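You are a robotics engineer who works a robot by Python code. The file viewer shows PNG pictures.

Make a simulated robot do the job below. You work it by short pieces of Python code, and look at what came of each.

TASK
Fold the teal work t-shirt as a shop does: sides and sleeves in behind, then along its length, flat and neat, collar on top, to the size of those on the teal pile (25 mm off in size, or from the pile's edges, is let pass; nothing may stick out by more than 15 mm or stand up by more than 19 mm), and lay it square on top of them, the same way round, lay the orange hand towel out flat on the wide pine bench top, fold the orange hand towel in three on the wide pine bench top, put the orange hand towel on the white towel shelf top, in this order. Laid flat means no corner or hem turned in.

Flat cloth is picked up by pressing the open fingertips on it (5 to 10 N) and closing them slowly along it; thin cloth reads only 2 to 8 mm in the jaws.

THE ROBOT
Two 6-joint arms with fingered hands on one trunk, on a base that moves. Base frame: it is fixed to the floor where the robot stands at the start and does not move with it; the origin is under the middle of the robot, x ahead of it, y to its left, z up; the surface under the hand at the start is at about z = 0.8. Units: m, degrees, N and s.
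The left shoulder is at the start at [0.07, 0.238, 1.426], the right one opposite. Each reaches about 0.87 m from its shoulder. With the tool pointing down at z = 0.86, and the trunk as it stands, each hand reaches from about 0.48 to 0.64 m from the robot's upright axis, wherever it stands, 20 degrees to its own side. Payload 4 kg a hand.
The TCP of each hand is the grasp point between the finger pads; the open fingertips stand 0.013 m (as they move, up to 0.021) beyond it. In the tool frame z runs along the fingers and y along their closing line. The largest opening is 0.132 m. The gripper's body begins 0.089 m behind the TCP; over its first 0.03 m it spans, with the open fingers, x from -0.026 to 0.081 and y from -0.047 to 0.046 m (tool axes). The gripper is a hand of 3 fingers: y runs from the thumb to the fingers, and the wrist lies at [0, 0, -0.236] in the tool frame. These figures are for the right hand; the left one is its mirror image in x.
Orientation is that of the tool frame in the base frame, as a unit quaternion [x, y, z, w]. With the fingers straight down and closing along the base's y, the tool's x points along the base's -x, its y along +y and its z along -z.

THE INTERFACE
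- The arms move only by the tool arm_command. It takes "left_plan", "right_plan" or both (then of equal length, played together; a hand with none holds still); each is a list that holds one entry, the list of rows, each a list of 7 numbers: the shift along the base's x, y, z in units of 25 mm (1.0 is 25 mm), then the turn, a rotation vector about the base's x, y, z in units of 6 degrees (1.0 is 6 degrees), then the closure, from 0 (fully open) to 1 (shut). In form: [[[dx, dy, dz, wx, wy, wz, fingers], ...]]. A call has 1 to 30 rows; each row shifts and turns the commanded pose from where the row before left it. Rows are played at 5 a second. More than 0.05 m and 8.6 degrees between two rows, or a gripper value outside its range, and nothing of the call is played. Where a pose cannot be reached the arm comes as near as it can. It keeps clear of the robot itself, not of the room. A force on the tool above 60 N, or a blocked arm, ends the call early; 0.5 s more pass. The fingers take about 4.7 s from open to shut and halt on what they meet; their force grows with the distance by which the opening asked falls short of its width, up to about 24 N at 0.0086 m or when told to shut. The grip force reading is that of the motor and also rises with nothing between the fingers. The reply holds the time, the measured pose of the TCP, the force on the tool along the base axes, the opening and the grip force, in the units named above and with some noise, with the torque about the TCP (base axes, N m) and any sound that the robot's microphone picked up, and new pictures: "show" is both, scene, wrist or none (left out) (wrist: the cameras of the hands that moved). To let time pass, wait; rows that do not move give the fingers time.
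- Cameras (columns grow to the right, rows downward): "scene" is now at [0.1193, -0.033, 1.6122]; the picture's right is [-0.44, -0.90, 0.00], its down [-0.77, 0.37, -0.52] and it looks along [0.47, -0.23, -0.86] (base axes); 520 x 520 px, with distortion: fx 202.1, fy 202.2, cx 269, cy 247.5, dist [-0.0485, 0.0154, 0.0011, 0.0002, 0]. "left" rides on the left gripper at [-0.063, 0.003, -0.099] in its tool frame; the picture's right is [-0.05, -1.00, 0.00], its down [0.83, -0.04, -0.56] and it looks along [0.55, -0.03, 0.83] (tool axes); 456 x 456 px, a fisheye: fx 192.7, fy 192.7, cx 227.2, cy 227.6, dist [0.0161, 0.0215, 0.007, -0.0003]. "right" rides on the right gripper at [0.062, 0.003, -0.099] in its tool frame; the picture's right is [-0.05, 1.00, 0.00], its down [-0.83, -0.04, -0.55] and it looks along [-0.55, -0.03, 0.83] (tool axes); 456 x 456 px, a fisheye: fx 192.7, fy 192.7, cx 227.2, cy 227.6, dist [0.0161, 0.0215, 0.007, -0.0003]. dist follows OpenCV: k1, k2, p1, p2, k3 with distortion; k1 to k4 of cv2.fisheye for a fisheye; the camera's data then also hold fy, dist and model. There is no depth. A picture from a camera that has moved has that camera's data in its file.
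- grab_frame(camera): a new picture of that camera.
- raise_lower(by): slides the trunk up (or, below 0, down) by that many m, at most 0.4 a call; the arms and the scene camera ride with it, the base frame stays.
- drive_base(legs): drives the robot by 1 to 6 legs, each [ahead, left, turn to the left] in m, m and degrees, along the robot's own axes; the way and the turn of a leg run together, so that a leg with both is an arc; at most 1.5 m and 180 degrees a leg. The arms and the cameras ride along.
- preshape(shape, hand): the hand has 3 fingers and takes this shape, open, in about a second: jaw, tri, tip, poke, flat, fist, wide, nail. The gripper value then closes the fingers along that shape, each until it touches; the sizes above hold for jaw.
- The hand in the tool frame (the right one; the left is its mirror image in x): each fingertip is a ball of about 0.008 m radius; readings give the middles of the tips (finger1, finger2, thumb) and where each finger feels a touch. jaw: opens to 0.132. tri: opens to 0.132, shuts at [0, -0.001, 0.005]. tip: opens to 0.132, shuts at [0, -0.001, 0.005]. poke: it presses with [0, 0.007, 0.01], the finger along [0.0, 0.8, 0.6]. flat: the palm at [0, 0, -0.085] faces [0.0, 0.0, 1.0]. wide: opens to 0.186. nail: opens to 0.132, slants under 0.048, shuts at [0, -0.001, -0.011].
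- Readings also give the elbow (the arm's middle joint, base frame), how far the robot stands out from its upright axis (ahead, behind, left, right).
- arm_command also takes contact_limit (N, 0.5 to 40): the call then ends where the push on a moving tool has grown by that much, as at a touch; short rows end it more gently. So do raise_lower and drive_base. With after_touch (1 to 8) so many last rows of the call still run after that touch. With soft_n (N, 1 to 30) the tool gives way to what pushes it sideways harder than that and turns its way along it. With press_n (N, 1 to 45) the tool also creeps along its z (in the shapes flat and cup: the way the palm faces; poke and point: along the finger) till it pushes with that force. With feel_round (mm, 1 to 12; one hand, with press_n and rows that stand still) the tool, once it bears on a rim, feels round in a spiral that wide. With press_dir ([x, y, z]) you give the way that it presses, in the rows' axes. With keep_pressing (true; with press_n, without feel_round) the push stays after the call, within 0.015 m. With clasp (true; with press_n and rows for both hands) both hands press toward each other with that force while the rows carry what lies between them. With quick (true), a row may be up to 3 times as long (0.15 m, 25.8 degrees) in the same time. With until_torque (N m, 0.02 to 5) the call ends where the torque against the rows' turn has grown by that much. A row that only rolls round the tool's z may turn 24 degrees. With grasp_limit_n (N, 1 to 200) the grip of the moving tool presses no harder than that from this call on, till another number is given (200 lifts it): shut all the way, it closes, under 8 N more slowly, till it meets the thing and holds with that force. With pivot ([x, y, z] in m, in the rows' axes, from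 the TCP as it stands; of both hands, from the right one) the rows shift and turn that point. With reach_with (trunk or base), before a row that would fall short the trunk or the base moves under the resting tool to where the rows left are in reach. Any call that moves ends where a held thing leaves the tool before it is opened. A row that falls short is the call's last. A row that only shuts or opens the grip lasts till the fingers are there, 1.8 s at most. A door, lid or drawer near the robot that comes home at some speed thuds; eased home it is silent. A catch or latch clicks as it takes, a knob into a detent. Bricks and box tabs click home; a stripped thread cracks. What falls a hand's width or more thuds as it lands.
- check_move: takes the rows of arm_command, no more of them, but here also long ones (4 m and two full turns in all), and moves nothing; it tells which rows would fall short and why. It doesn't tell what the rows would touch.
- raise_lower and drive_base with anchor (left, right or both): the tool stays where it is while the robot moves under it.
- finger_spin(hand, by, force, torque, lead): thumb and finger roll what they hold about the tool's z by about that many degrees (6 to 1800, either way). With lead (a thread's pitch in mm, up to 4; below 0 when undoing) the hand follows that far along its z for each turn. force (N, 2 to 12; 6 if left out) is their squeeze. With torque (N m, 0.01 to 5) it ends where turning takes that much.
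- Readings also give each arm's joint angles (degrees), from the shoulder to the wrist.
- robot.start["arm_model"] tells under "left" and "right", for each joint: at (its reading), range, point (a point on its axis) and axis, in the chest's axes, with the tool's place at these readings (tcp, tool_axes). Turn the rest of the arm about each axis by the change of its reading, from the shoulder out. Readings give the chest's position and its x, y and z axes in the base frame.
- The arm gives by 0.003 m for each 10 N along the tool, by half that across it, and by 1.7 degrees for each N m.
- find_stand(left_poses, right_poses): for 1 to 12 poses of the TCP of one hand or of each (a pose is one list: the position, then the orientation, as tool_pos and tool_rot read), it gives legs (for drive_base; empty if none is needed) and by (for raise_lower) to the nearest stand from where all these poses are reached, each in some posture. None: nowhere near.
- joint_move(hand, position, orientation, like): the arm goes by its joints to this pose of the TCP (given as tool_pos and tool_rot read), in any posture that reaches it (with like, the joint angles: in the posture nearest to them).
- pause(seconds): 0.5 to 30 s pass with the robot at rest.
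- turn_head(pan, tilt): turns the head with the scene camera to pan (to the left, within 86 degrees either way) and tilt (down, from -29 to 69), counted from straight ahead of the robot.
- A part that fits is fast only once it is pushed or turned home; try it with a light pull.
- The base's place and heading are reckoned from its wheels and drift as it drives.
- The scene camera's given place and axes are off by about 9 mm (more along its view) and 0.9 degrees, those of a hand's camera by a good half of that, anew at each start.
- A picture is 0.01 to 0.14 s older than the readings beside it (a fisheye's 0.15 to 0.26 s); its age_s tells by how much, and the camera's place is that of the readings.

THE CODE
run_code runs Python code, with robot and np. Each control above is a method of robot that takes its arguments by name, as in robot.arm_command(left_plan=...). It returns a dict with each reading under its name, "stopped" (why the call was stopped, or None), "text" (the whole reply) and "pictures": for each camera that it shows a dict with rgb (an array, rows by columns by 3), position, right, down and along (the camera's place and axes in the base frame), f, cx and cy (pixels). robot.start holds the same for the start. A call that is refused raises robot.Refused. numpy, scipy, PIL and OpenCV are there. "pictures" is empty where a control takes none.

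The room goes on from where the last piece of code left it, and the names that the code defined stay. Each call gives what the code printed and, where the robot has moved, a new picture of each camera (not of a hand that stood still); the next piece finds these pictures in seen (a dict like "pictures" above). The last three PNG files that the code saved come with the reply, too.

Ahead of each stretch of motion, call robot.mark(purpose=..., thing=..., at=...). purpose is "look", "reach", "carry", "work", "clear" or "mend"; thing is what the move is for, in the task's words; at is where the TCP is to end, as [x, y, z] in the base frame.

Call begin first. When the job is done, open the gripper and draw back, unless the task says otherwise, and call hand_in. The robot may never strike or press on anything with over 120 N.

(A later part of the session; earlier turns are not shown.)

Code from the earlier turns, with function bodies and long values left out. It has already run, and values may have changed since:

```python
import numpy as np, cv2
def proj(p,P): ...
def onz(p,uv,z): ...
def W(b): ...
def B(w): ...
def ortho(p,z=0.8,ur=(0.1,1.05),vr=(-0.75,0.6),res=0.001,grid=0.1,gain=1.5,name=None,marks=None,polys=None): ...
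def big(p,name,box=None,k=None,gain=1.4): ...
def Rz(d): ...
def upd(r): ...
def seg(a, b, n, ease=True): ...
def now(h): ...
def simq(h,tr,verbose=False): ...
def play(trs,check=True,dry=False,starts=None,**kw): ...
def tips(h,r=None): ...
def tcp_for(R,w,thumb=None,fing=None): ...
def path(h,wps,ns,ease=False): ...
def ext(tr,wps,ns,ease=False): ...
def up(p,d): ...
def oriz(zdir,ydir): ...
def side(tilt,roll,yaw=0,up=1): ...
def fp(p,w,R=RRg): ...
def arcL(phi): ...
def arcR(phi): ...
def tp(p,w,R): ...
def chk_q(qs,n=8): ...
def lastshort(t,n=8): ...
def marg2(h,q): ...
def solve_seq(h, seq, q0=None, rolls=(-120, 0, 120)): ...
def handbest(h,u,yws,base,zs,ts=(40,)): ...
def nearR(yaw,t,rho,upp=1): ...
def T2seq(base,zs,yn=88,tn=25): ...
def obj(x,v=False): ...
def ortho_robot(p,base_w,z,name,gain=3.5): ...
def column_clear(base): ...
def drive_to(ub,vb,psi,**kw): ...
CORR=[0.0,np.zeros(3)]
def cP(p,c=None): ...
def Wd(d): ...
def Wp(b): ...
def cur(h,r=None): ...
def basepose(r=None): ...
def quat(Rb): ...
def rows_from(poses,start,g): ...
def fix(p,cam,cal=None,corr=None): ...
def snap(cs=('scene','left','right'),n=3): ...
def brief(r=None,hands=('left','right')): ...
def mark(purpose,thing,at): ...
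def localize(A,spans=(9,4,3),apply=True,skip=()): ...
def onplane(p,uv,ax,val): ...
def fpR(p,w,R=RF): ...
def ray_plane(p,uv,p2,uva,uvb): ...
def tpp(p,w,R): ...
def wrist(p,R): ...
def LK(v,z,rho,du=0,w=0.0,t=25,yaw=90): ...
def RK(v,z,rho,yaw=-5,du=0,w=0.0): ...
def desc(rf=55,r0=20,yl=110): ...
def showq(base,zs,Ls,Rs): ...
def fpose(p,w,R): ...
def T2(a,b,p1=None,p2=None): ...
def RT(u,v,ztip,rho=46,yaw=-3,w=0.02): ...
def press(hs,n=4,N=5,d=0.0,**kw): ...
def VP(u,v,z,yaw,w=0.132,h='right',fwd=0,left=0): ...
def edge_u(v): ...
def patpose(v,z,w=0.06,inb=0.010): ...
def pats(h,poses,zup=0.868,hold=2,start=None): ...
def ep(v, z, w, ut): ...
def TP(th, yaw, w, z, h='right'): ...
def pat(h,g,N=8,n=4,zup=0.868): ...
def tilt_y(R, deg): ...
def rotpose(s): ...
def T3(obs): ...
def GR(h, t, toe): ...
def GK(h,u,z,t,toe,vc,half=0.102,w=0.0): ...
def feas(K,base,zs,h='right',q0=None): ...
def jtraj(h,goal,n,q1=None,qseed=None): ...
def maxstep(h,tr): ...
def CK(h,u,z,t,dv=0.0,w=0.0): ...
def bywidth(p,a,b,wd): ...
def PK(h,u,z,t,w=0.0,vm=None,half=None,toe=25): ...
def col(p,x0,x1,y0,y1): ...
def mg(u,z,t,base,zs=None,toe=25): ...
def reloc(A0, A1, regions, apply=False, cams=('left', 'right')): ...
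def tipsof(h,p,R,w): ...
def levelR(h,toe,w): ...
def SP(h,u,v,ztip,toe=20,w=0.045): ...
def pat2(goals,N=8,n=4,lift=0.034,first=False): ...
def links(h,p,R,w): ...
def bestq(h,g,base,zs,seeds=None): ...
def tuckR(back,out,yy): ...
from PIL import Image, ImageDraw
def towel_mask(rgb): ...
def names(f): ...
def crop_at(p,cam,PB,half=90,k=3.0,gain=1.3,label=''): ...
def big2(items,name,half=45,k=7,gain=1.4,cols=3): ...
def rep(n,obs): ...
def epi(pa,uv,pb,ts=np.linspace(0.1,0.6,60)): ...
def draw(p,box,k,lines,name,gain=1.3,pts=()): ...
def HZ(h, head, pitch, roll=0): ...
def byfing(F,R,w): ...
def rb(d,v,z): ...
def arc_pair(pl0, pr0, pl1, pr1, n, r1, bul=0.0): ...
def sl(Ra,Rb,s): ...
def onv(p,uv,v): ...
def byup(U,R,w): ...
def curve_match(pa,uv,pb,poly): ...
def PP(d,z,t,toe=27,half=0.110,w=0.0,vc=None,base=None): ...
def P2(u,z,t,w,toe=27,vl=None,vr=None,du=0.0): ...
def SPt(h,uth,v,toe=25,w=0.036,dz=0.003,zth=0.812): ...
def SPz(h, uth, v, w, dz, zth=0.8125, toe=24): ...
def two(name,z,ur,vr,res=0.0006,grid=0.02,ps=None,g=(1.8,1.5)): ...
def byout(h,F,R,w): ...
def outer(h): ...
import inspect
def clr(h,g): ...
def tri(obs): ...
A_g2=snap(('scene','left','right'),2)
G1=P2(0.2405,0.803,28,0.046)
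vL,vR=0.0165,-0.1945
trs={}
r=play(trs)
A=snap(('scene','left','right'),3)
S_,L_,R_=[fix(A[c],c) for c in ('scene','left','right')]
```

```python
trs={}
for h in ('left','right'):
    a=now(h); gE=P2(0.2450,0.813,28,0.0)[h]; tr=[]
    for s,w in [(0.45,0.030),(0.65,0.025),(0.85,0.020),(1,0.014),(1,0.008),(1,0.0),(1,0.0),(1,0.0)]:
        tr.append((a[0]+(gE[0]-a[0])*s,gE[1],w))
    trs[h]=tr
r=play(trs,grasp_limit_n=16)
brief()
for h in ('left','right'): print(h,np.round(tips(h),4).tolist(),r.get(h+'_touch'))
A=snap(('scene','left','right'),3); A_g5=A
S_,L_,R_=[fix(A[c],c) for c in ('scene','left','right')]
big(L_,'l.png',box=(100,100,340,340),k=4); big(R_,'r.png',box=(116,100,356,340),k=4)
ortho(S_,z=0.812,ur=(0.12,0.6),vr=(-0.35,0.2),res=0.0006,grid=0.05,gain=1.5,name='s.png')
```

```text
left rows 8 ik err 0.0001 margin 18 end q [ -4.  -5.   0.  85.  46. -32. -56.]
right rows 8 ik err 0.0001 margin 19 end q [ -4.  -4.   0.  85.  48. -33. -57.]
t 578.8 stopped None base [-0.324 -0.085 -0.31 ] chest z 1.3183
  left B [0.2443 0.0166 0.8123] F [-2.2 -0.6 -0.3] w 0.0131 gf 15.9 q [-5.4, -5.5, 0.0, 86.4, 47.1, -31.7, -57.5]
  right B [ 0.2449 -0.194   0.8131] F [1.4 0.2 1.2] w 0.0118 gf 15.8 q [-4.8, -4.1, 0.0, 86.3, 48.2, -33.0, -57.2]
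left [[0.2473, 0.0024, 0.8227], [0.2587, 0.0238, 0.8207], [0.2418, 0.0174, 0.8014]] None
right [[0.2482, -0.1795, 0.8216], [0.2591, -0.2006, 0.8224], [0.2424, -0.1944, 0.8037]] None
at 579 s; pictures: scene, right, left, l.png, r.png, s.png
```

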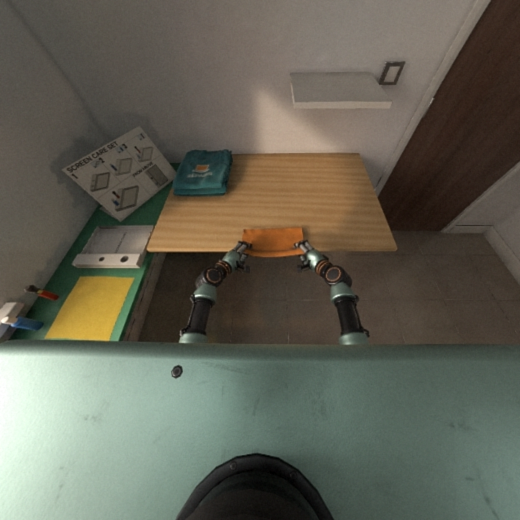

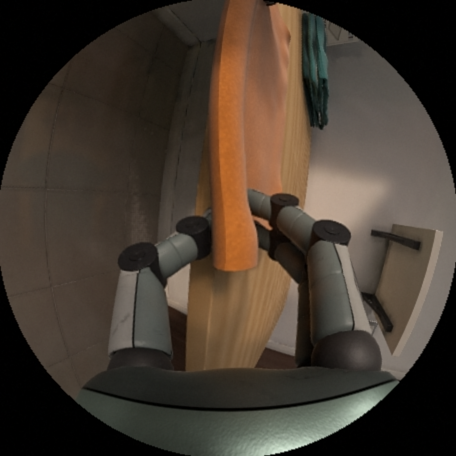

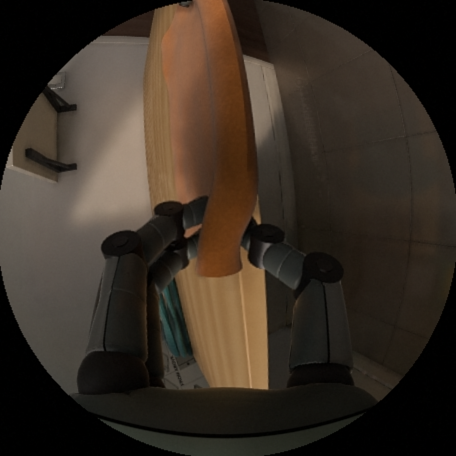

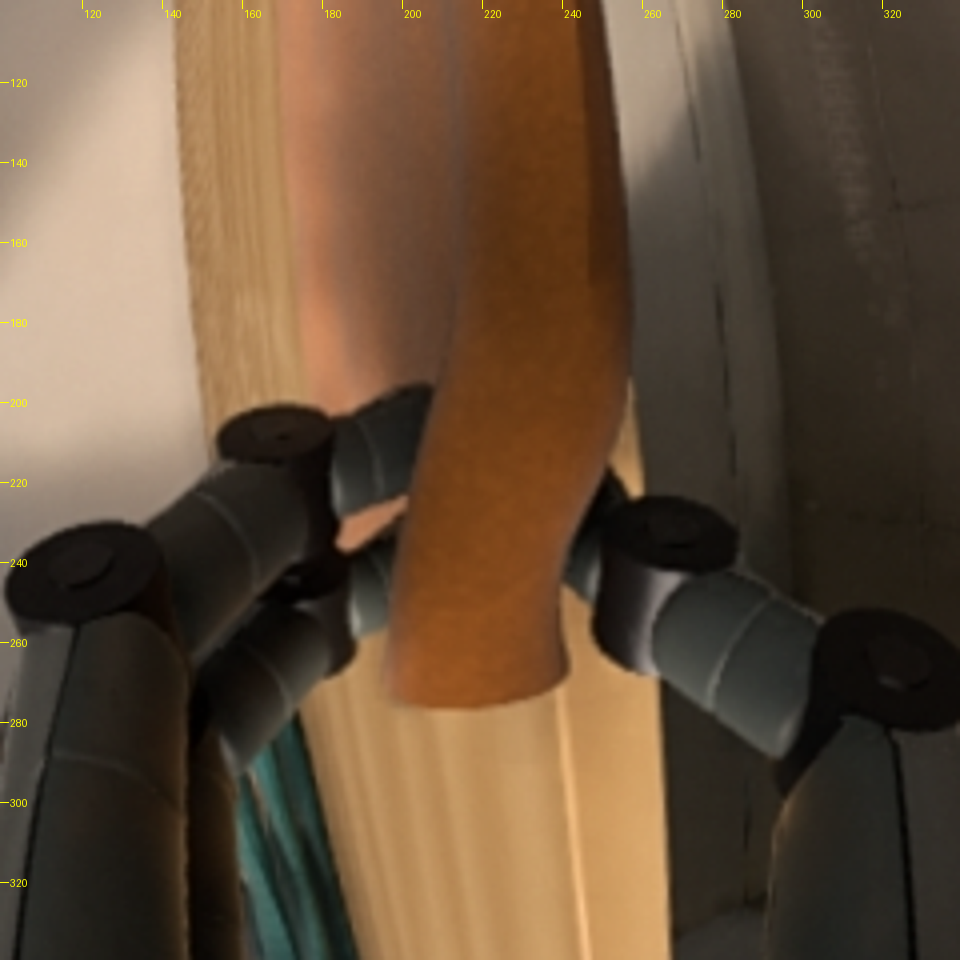

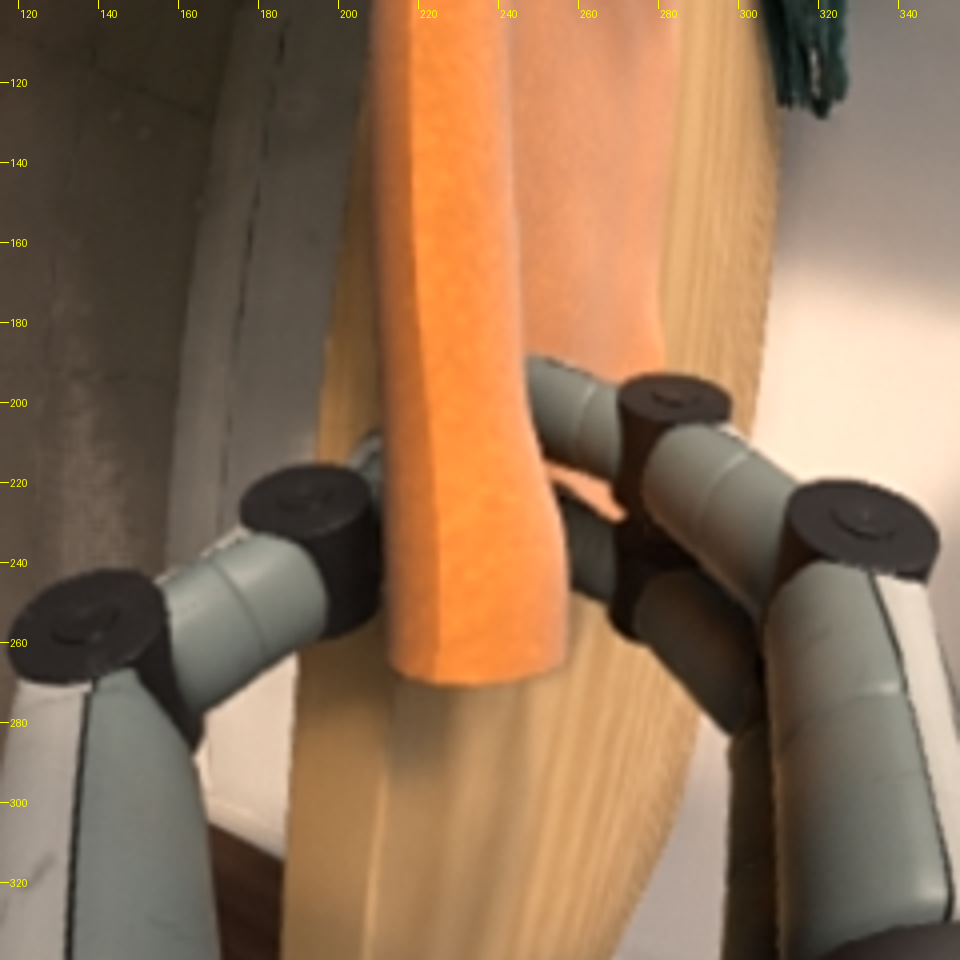

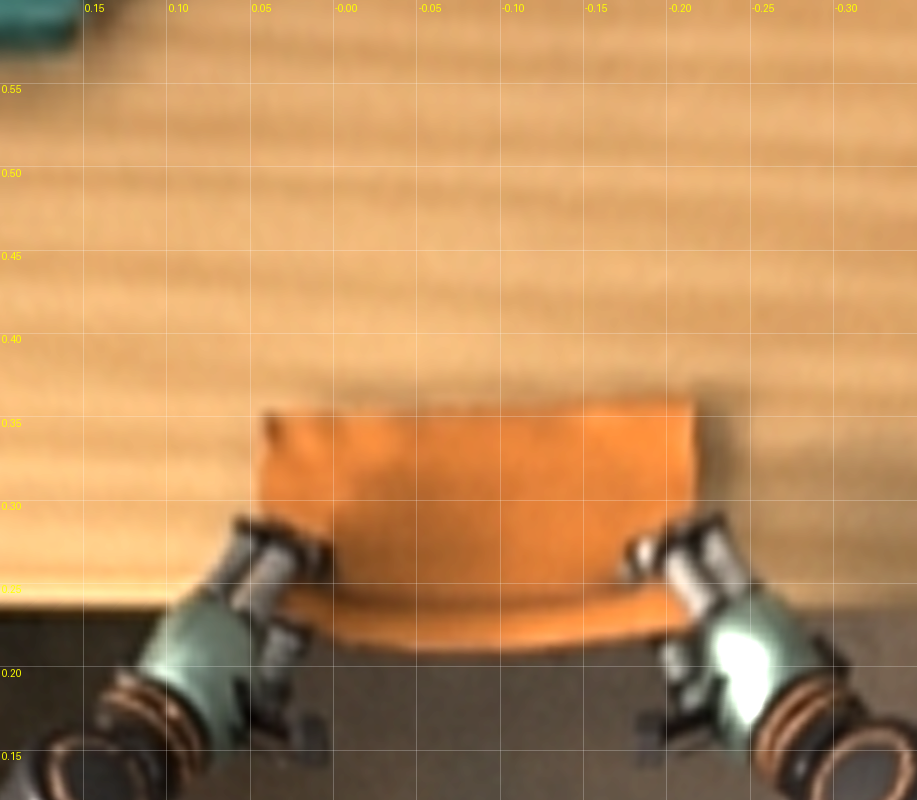

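```python
base=(0.085,-0.347,0.0); zs=1.488
for toe in (27,):
  for (u,z,t) in [(0.745,1.365,40),(0.745,1.365,45),(0.745,1.365,50),(0.80,1.365,45),(0.83,1.36,50),(0.83,1.33,50),(0.83,1.33,55),(0.80,1.29,50),(0.76,1.25,42),(0.73,1.223,37),(0.70,1.225,37),(0.68,1.26,37)]:
    g=PP(u-base[0],z,t,toe,0.1055,0.0,base=base)
    print(toe,u,z,t,[bestq(h,g[h],base,zs) for h in g])
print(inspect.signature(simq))
r=localize(A,apply=False); print(r)
```

```text
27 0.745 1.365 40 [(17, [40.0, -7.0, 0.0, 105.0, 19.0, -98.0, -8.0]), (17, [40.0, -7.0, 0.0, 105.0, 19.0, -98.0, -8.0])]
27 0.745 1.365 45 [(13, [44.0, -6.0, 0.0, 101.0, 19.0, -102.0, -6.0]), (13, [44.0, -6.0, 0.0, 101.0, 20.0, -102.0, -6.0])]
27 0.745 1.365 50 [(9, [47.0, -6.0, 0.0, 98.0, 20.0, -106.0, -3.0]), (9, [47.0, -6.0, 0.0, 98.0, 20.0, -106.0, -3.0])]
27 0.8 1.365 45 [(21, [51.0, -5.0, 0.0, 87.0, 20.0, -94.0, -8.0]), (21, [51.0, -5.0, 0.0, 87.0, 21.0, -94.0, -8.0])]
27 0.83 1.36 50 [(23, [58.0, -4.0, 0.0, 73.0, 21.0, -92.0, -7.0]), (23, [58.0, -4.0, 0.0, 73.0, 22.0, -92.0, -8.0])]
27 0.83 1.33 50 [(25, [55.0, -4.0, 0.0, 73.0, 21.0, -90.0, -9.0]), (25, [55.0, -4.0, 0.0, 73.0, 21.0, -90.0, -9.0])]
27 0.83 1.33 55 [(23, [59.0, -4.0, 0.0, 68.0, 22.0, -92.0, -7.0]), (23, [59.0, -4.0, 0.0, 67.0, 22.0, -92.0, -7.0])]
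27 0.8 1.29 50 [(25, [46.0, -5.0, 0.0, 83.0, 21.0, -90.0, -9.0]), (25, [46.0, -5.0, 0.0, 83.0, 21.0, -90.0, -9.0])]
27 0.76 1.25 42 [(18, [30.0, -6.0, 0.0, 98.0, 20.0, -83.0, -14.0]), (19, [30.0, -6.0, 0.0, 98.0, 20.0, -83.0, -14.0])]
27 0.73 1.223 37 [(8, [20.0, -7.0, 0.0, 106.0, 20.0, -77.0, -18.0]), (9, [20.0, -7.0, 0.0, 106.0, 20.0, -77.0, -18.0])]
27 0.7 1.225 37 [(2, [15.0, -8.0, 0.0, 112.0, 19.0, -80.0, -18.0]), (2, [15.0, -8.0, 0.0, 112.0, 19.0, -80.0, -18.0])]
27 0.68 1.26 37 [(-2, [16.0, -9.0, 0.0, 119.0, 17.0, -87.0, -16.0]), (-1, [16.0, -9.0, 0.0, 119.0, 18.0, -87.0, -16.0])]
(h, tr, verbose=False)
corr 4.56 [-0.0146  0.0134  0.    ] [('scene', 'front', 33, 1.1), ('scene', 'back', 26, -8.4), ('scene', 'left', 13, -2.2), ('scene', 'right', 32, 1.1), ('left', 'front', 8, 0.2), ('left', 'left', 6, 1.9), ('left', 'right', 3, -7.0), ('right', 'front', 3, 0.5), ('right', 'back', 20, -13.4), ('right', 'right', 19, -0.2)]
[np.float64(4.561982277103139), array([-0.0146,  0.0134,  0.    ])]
at 579 s; pictures: none, as the robot has not moved
```

```python
print(CORR)
vL,vR=0.0172,-0.1950
way=np.array([(0.2446,0.813,28),(0.248,0.835,30),(0.262,0.875,35),(0.290,0.935,42),(0.345,1.02,47),(0.41,1.12,48),(0.451,1.198,48)])
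from scipy.interpolate import PchipInterpolator
sA=np.r_[0,np.cumsum(np.hypot(*np.diff(way[:,:2],axis=0).T))]; sA/=sA[-1]; f=PchipInterpolator(sA,way)
n=19; ss=np.arange(1,n+1)/n; ss=0.25*ss+0.75*ss*ss*(3-2*ss)
trs={h:[P2(*f(s),0.0,27)[h] for s in ss] for h in ('left','right')}
print(maxstep('left',trs['left']))
mark('carry','orange hand towel (folded) to the white towel shelf',[0.73,-0.347,1.222])
r=play(trs)
brief()
A=snap(('scene','left','right'),3); A_h1=A
S_,L_,R_=[fix(A[c],c) for c in ('scene','left','right')]
big(L_,'l.png',k=2); big(R_,'r.png',k=2); big(S_,'s.png',box=(170,40,410,280),k=4)
```

```text
[np.float64(4.290318594443509), array([-0.0144,  0.0108,  0.    ])]
(np.float64(0.032), np.float64(3.0))
left rows 19 ik err 0.0002 margin 17 end q [ 63.  -4.   0.  64.  22. -86. -10.]
right rows 19 ik err 0.0002 margin 18 end q [ 63.  -3.   0.  63.  22. -86. -10.]
t 583.0 stopped None base [-0.324 -0.085 -0.31 ] chest z 1.3182
  left B [0.4521 0.0167 1.1979] F [-1.4 -1.1 -1.2] w 0.0122 gf 16.1 q [61.4, -4.0, 0.0, 67.1, 21.5, -88.2, -8.8]
  right B [ 0.4515 -0.1951  1.1979] F [ 1.4  0.7 -0.5] w 0.0115 gf 15.4 q [61.4, -3.4, 0.0, 67.1, 22.3, -88.2, -9.8]
at 583 s; pictures: scene, right, left, l.png, r.png, s.png
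```

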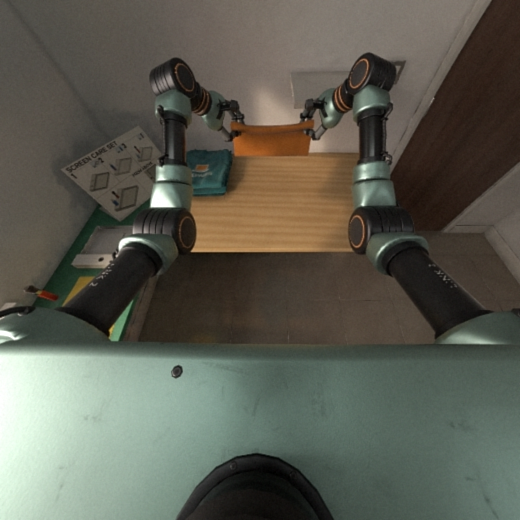

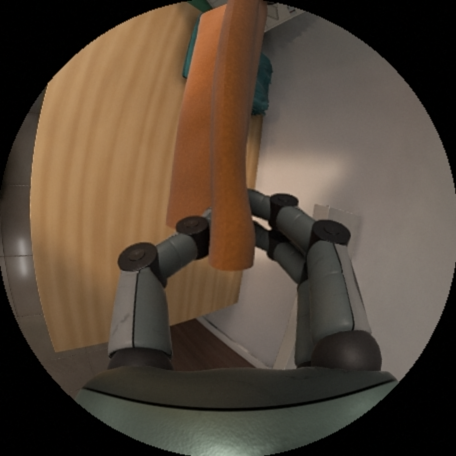

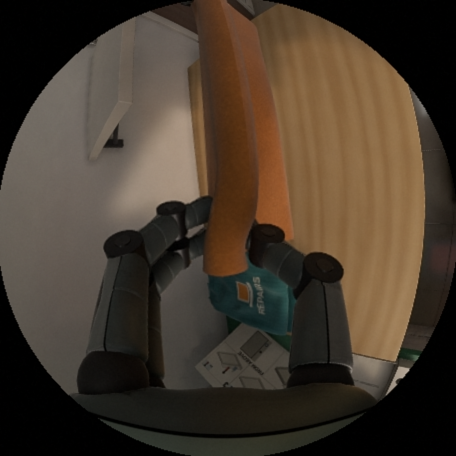

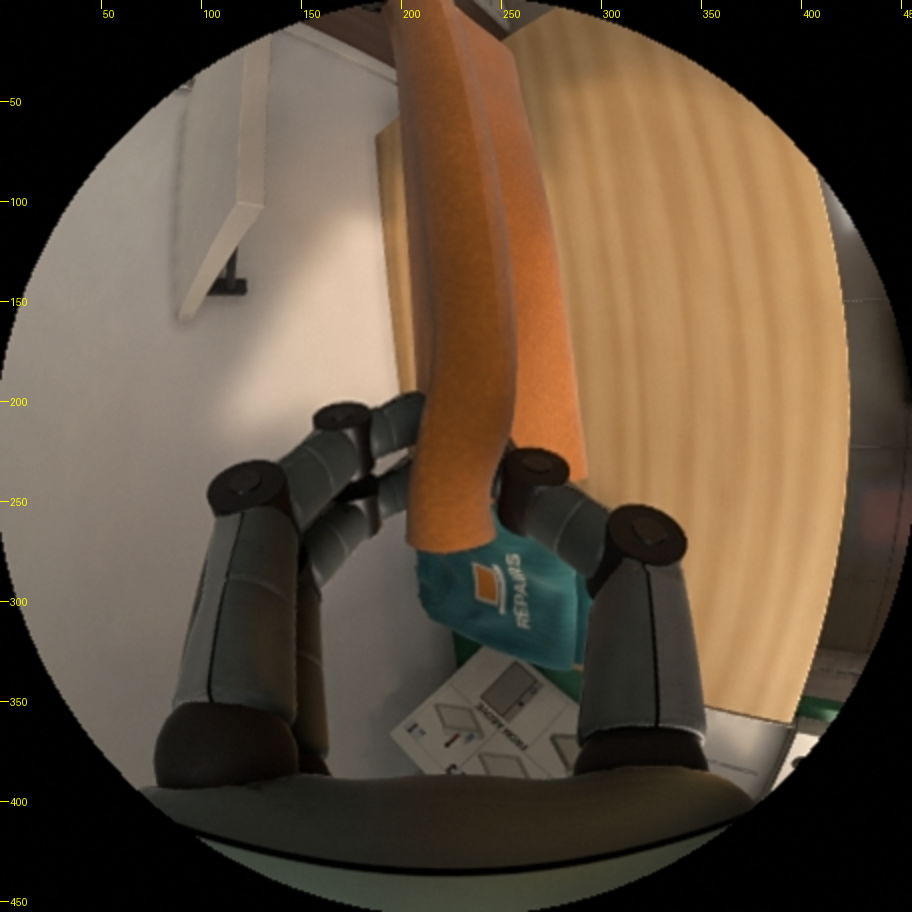

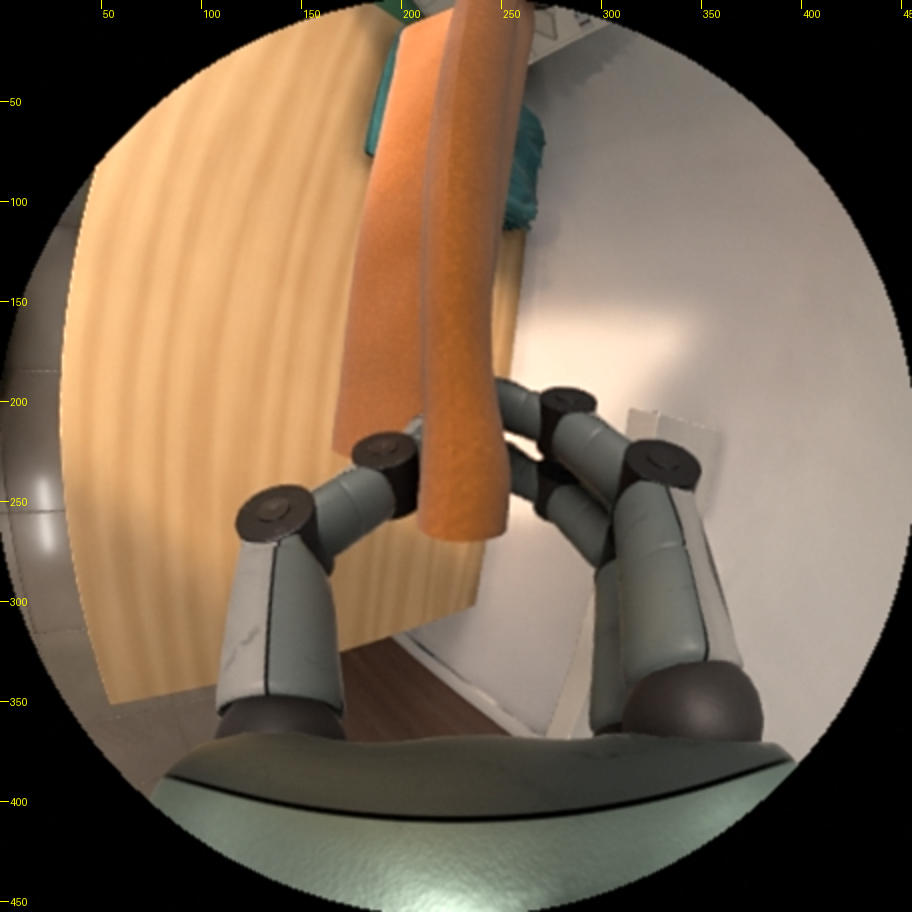

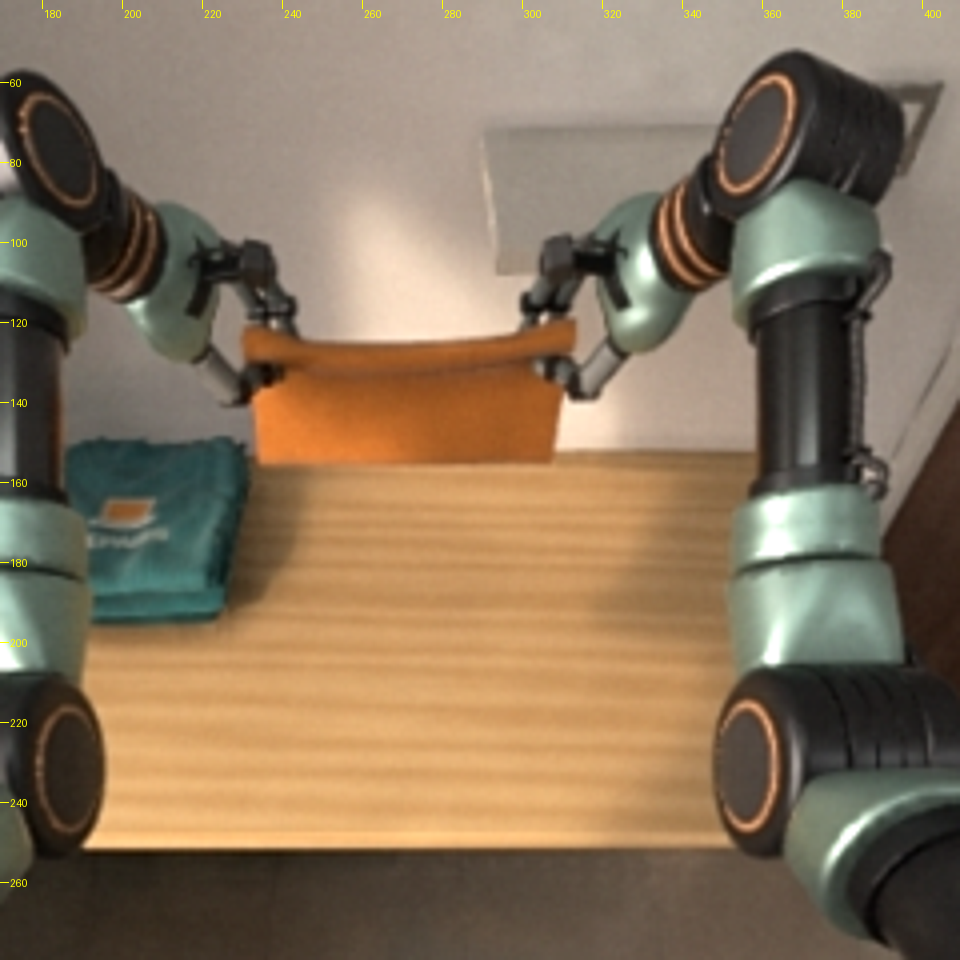

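```python
print('low L',T3([(L_,(293,238.5)),(R_,(200,15)),(S_,(234,155))]))
print('low R',T3([(L_,(257,28)),(R_,(166,223)),(S_,(307.5,155))]))
print('shelf FL top',T3([(L_,(119.5,100.5)),(R_,(328,205.5))]))
print('shelf FL bot',T3([(L_,(131.5,102)),(R_,(314,204))]))
for P_ in ([0.638,-0.170,1.197],[0.638,-0.170,1.177],[0.951,-0.170,1.197],[0.638,-0.524,1.197],[0.638,-0.524,1.177]):
    print(P_,[np.round(np.array(proj(p,W(P_))).ravel(),1).tolist() for p in (L_,R_,S_)])
big(R_,'r.png',box=(260,180,380,390),k=4,gain=1.2)
```

```text
low L (array([0.4499, 0.0455, 1.1059]), array([1.5, 0.6, 1.3]))
low R (array([ 0.4566, -0.2143,  1.0966]), array([1.6, 2. , 1.6]))
shelf FL top (array([ 0.6421, -0.1726,  1.1954]), array([1.1, 1.1]))
shelf FL bot (array([ 0.6423, -0.1733,  1.1745]), array([0., 0.]))
[0.638, -0.17, 1.197] [[118.6, 100.4], [327.7, 203.4], [294.1, 101.1]]
[0.638, -0.17, 1.177] [[131.0, 102.2], [314.8, 201.7], [293.7, 107.2]]
[0.951, -0.17, 1.197] [[88.0, 160.2], [359.0, 214.2], [289.4, 71.4]]
[0.638, -0.524, 1.197] [[129.5, -30.3], [276.1, 385.7], [391.5, 100.7]]
[0.638, -0.524, 1.177] [[138.2, -25.9], [268.4, 380.3], [388.9, 106.8]]
at 583 s; pictures: r.png
```

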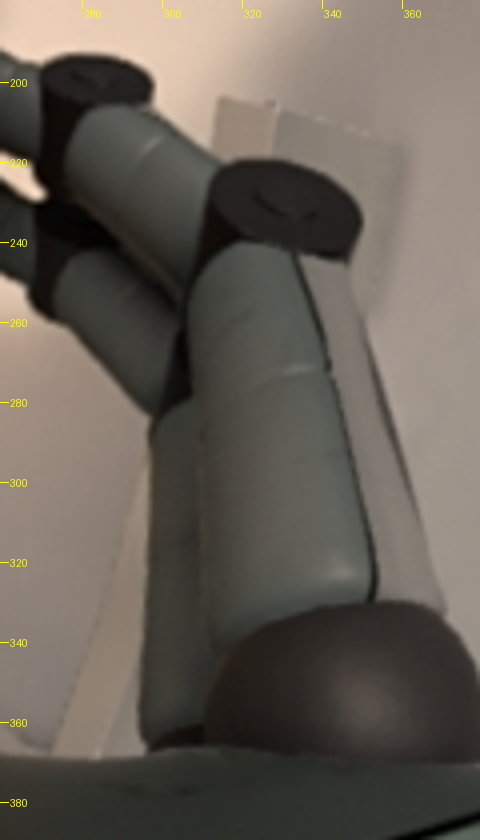

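```python
mark('carry','orange hand towel (folded) to the white towel shelf',[0.83,-0.352,1.353])
r=upd(robot.raise_lower(by=0.155)); print(r['stopped']); brief()
if r['stopped'] is None and cur('left')[0][2]>1.345:
    r=drive_to(0.052,-0.350,-0.31)
    r=upd(robot.pause(seconds=0.5))
brief()
A=snap(('scene','left','right'),3); A_h2=A
S_,L_,R_=[fix(A[c],c) for c in ('scene','left','right')]
big(L_,'l.png',k=2); big(R_,'r.png',k=2); big(S_,'s.png',box=(150,40,390,280),k=4)
```

```text
None
t 585.8 stopped None base [-0.324 -0.085 -0.31 ] chest z 1.4734
  left B [0.453  0.0165 1.3519] F [-1.4 -1.5 -0.9] w 0.0122 gf 15.5 q [61.3, -4.0, 0.0, 67.2, 21.5, -88.1, -8.9]
  right B [ 0.4528 -0.1952  1.352 ] F [ 1.3  1.  -0.2] w 0.0115 gf 16.0 q [61.4, -3.4, 0.0, 67.0, 22.2, -88.0, -9.8]
leg [ 0.377 -0.263 -0.   ]
None [ 0.057 -0.355 -0.91 ]
t 590.7 stopped None base [ 0.057 -0.355 -0.91 ] chest z 1.4735
  left B [ 0.8302 -0.2663  1.3528] F [-1.5 -1.2 -1.1] w 0.0122 gf 15.4 q [61.3, -4.0, 0.0, 67.3, 21.5, -88.2, -8.8]
  right B [ 0.8267 -0.4778  1.3526] F [ 1.4  0.5 -0.7] w 0.0115 gf 16.2 q [61.3, -3.5, 0.0, 67.2, 22.2, -88.2, -9.8]
at 591 s; pictures: scene, right, left, l.png, r.png, s.png
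```

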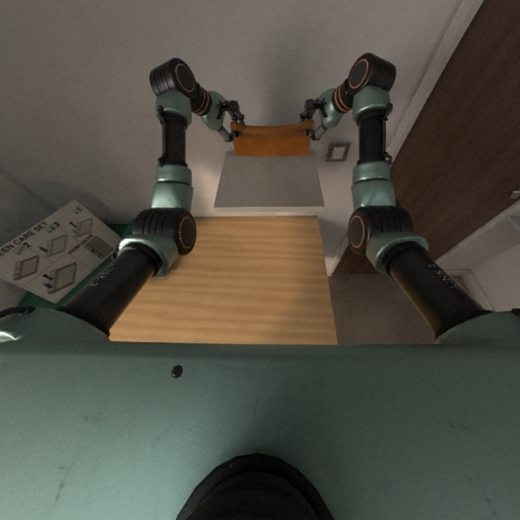

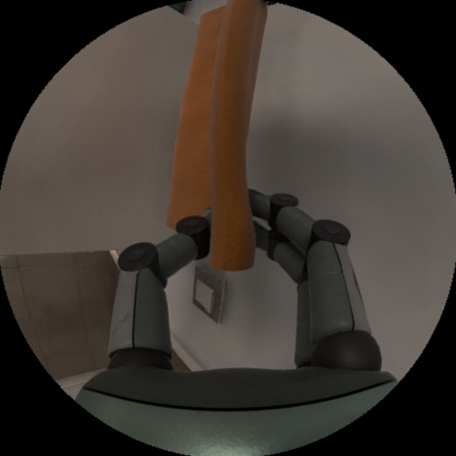

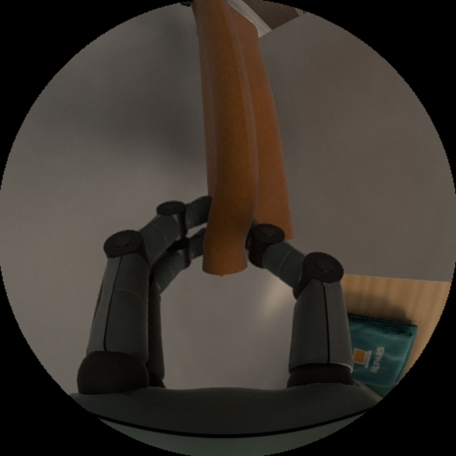

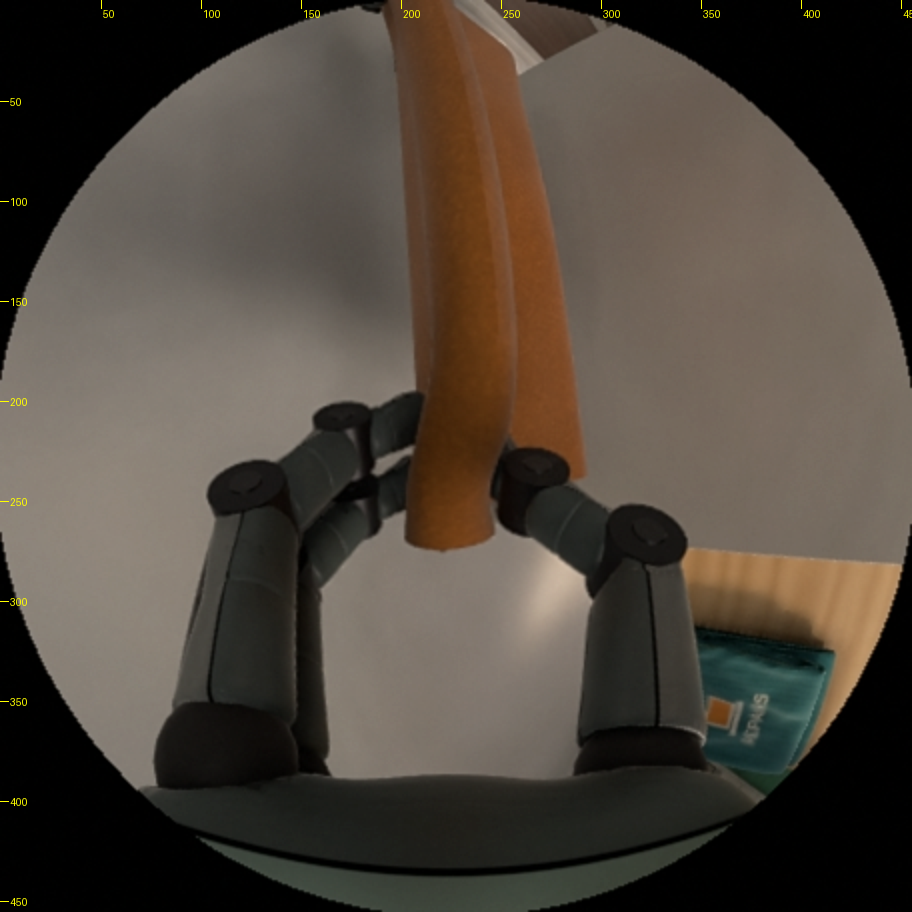

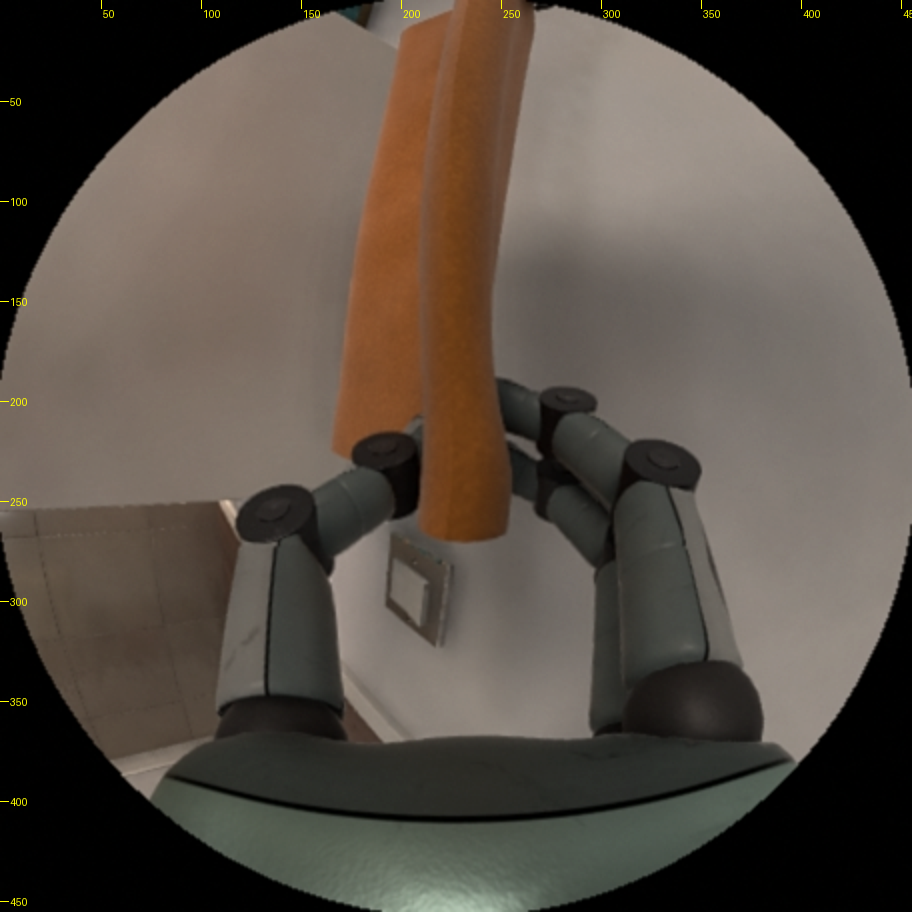

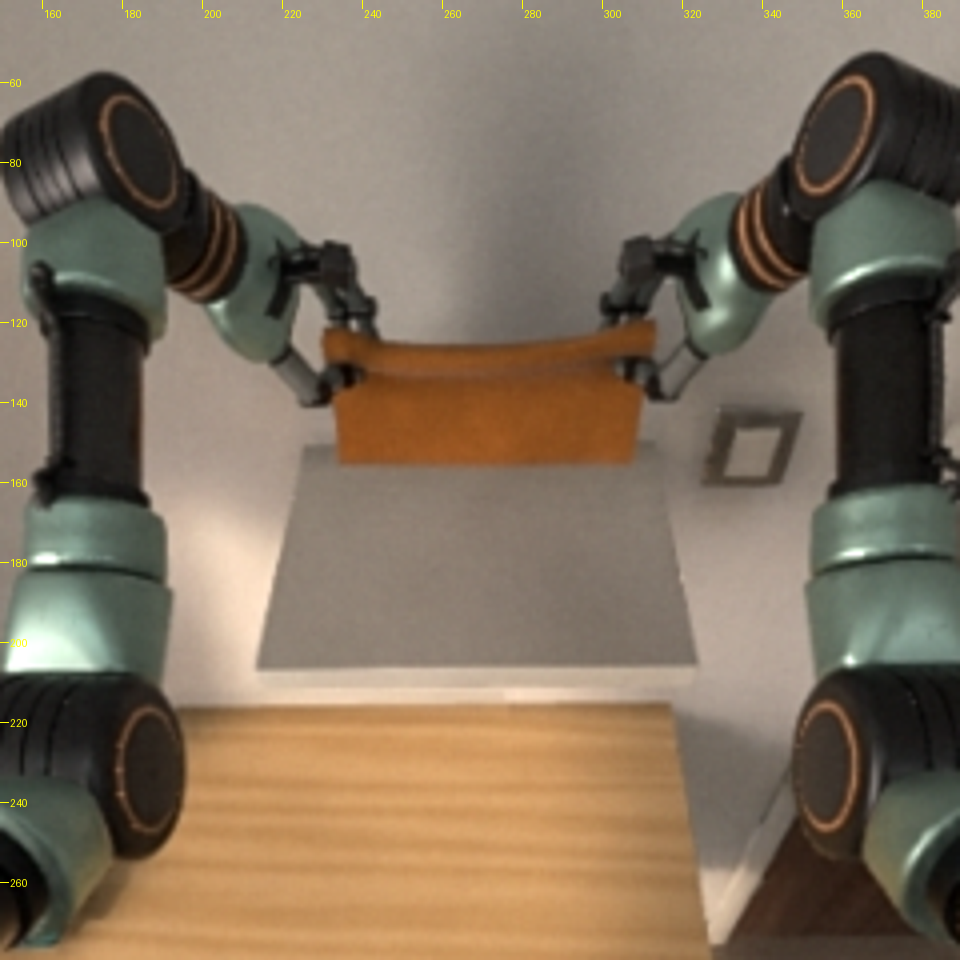

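```python
def Z(p,uv,z): return np.round(B(np.array(onz(p,uv,z)).ravel()),4)
for nm,uv in [('FL',(213.8,206.5)),('FR',(323.5,205.5)),('BL',(225.3,150.5)),('BR',(313,150))]: print(nm,Z(S_,uv,1.196))
for z in (1.190,1.196,1.202):
    print(z,'left edge',[Z(L_,uv,z)[:2].tolist() for uv in [(345,273.5),(448,281)]],[Z(R_,uv,z)[:2].tolist() for uv in [(168,7),(192,20)]])
    print(z,'right edge',[Z(R_,uv,z)[:2].tolist() for uv in [(5,254),(110,249.5)]],[Z(L_,uv,z)[:2].tolist() for uv in [(259,38),(305,13)]])
print('low L',T3([(L_,(293,238.5)),(R_,(200,15)),(S_,(234,155))]))
print('low R',T3([(L_,(257,28)),(R_,(166,223)),(S_,(307.5,155))]))
two('t.png',1.196,(0.6,1.0),(-0.60,-0.12),res=0.0007,grid=0.02)
```

```text
FL [ 0.6481 -0.1779  1.196 ]
FR [ 0.6423 -0.5328  1.196 ]
BL [ 0.9649 -0.1805  1.196 ]
BR [ 0.9538 -0.5405  1.196 ]
1.19 left edge [[0.7868, -0.1734], [0.6575, -0.1718]] [[0.8046, -0.1714], [0.8494, -0.1697]]
1.19 right edge [[0.6527, -0.5405], [0.7818, -0.5428]] [[0.858, -0.5437], [0.7766, -0.5435]]
1.196 left edge [[0.7859, -0.176], [0.6597, -0.1744]] [[0.8031, -0.1785], [0.8468, -0.1769]]
1.196 right edge [[0.6549, -0.5387], [0.7809, -0.5409]] [[0.8553, -0.5372], [0.776, -0.537]]
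1.202 left edge [[0.785, -0.1786], [0.662, -0.1771]] [[0.8017, -0.1856], [0.8443, -0.1841]]
1.202 right edge [[0.6571, -0.5368], [0.78, -0.539]] [[0.8527, -0.5307], [0.7754, -0.5306]]
low L (array([ 0.8283, -0.2377,  1.2612]), array([1.4, 0.6, 1.2]))
low R (array([ 0.8316, -0.497 ,  1.2517]), array([1.8, 2. , 1.6]))
at 591 s; pictures: _t.png, t.png
```

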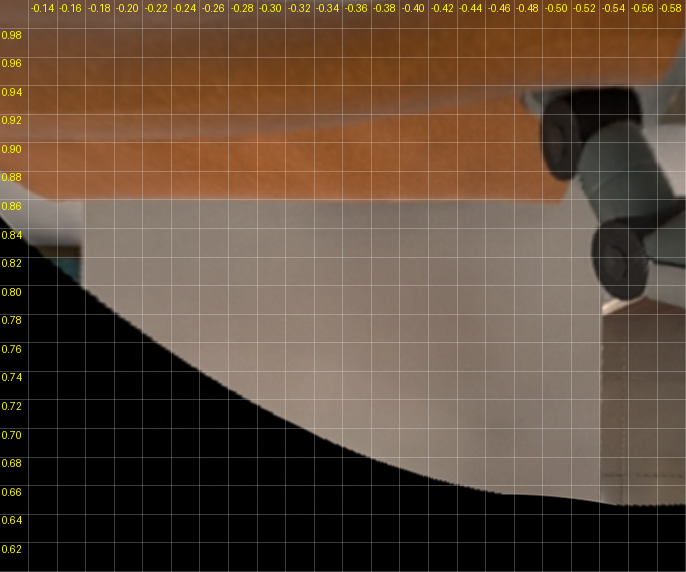

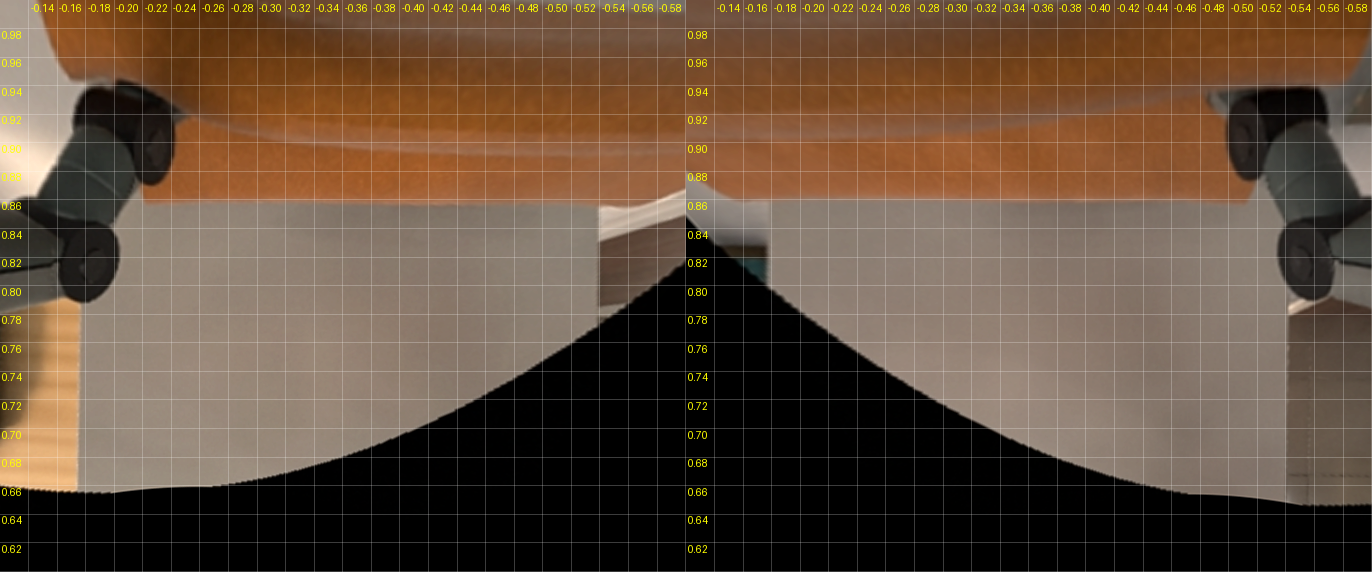

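```python
vL0,vR0=cur('left')[0][1],cur('right')[0][1]
way=np.array([(0.8285,1.3527,48,0,0.0018),(0.839,1.335,48,0.5,0.003),(0.846,1.316,48,1,0.004),(0.845,1.303,47.5,1,0.0045),(0.834,1.289,46,1,0.005),(0.814,1.273,44,1,0.005),(0.790,1.256,42,1,0.005),(0.766,1.241,40,1,0.005),(0.748,1.231,38,1,0.005),(0.735,1.226,37,1,0.005)])
sA=np.r_[0,np.cumsum(np.hypot(*np.diff(way[:,:2],axis=0).T))]; sA/=sA[-1]; f=PchipInterpolator(sA,way)
n=16; ss=np.arange(1,n+1)/n; ss=0.6*ss+0.4*ss*ss*(3-2*ss)
trs={'left':[],'right':[]}
for s in ss:
    u,z,t,k,du=f(s); g=P2(u,z,t,0.0,27,vl=vL0+0.0095*k,vr=vR0+0.0085*k,du=du)
    for h in g: trs[h].append((g[h][0],Rz(-0.8)@g[h][1],0.0))
for h in trs:
    P_,r_=links(h,trs[h][-1][0],trs[h][-1][1],0.012); print(np.round((P_[:,2]-r_-1.193)*1000))
if play(trs,dry=True):
    mark('carry','orange hand towel (folded) onto the white towel shelf top',[0.735,-0.363,1.226])
    r=play(trs,check=False)
brief()
for h in ('left','right'): print(h,np.round(tips(h),4).tolist(),r.get(h+'_touch'))
A=snap(('scene','left','right'),3); A_h3=A
S_,L_,R_=[fix(A[c],c) for c in ('scene','left','right')]
big(L_,'l.png',k=2); big(R_,'r.png',k=2); big(S_,'s.png',box=(190,100,350,260),k=6)
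```

```text
[ 11.   8.  12.  45.  32.  50.  70.  93.  35.  53.  73.  96.  79. 108.]
[ 11.   8.  12.  45.  35.  53.  73.  96.  32.  50.  70.  93.  79. 108.]
left rows 16 ik err 0.0002 margin 18 end q [ 27.  -5.   0.  98.  21. -76. -17.]
right rows 16 ik err 0.0002 margin 17 end q [ 26.  -6.   0. 100.  20. -77. -17.]
t 594.6 stopped None base [ 0.057 -0.355 -0.91 ] chest z 1.4735
  left B [ 0.7396 -0.2571  1.2263] F [-1.7 -1.1 -0.9] w 0.0112 gf 15.7 q [26.5, -5.2, 0.0, 99.7, 20.7, -76.9, -16.9]
  right B [ 0.7293 -0.469   1.2266] F [ 1.8  0.9 -0.4] w 0.0115 gf 16.3 q [25.6, -7.0, 0.0, 100.9, 19.6, -77.5, -17.5]
left [[0.745, -0.2726, 1.2344], [0.7552, -0.2503, 1.231], [0.7359, -0.2563, 1.2156]] None
right [[0.7342, -0.4552, 1.2356], [0.7444, -0.4761, 1.2341], [0.7254, -0.4693, 1.2177]] None
at 595 s; pictures: scene, right, left, l.png, r.png, s.png
```

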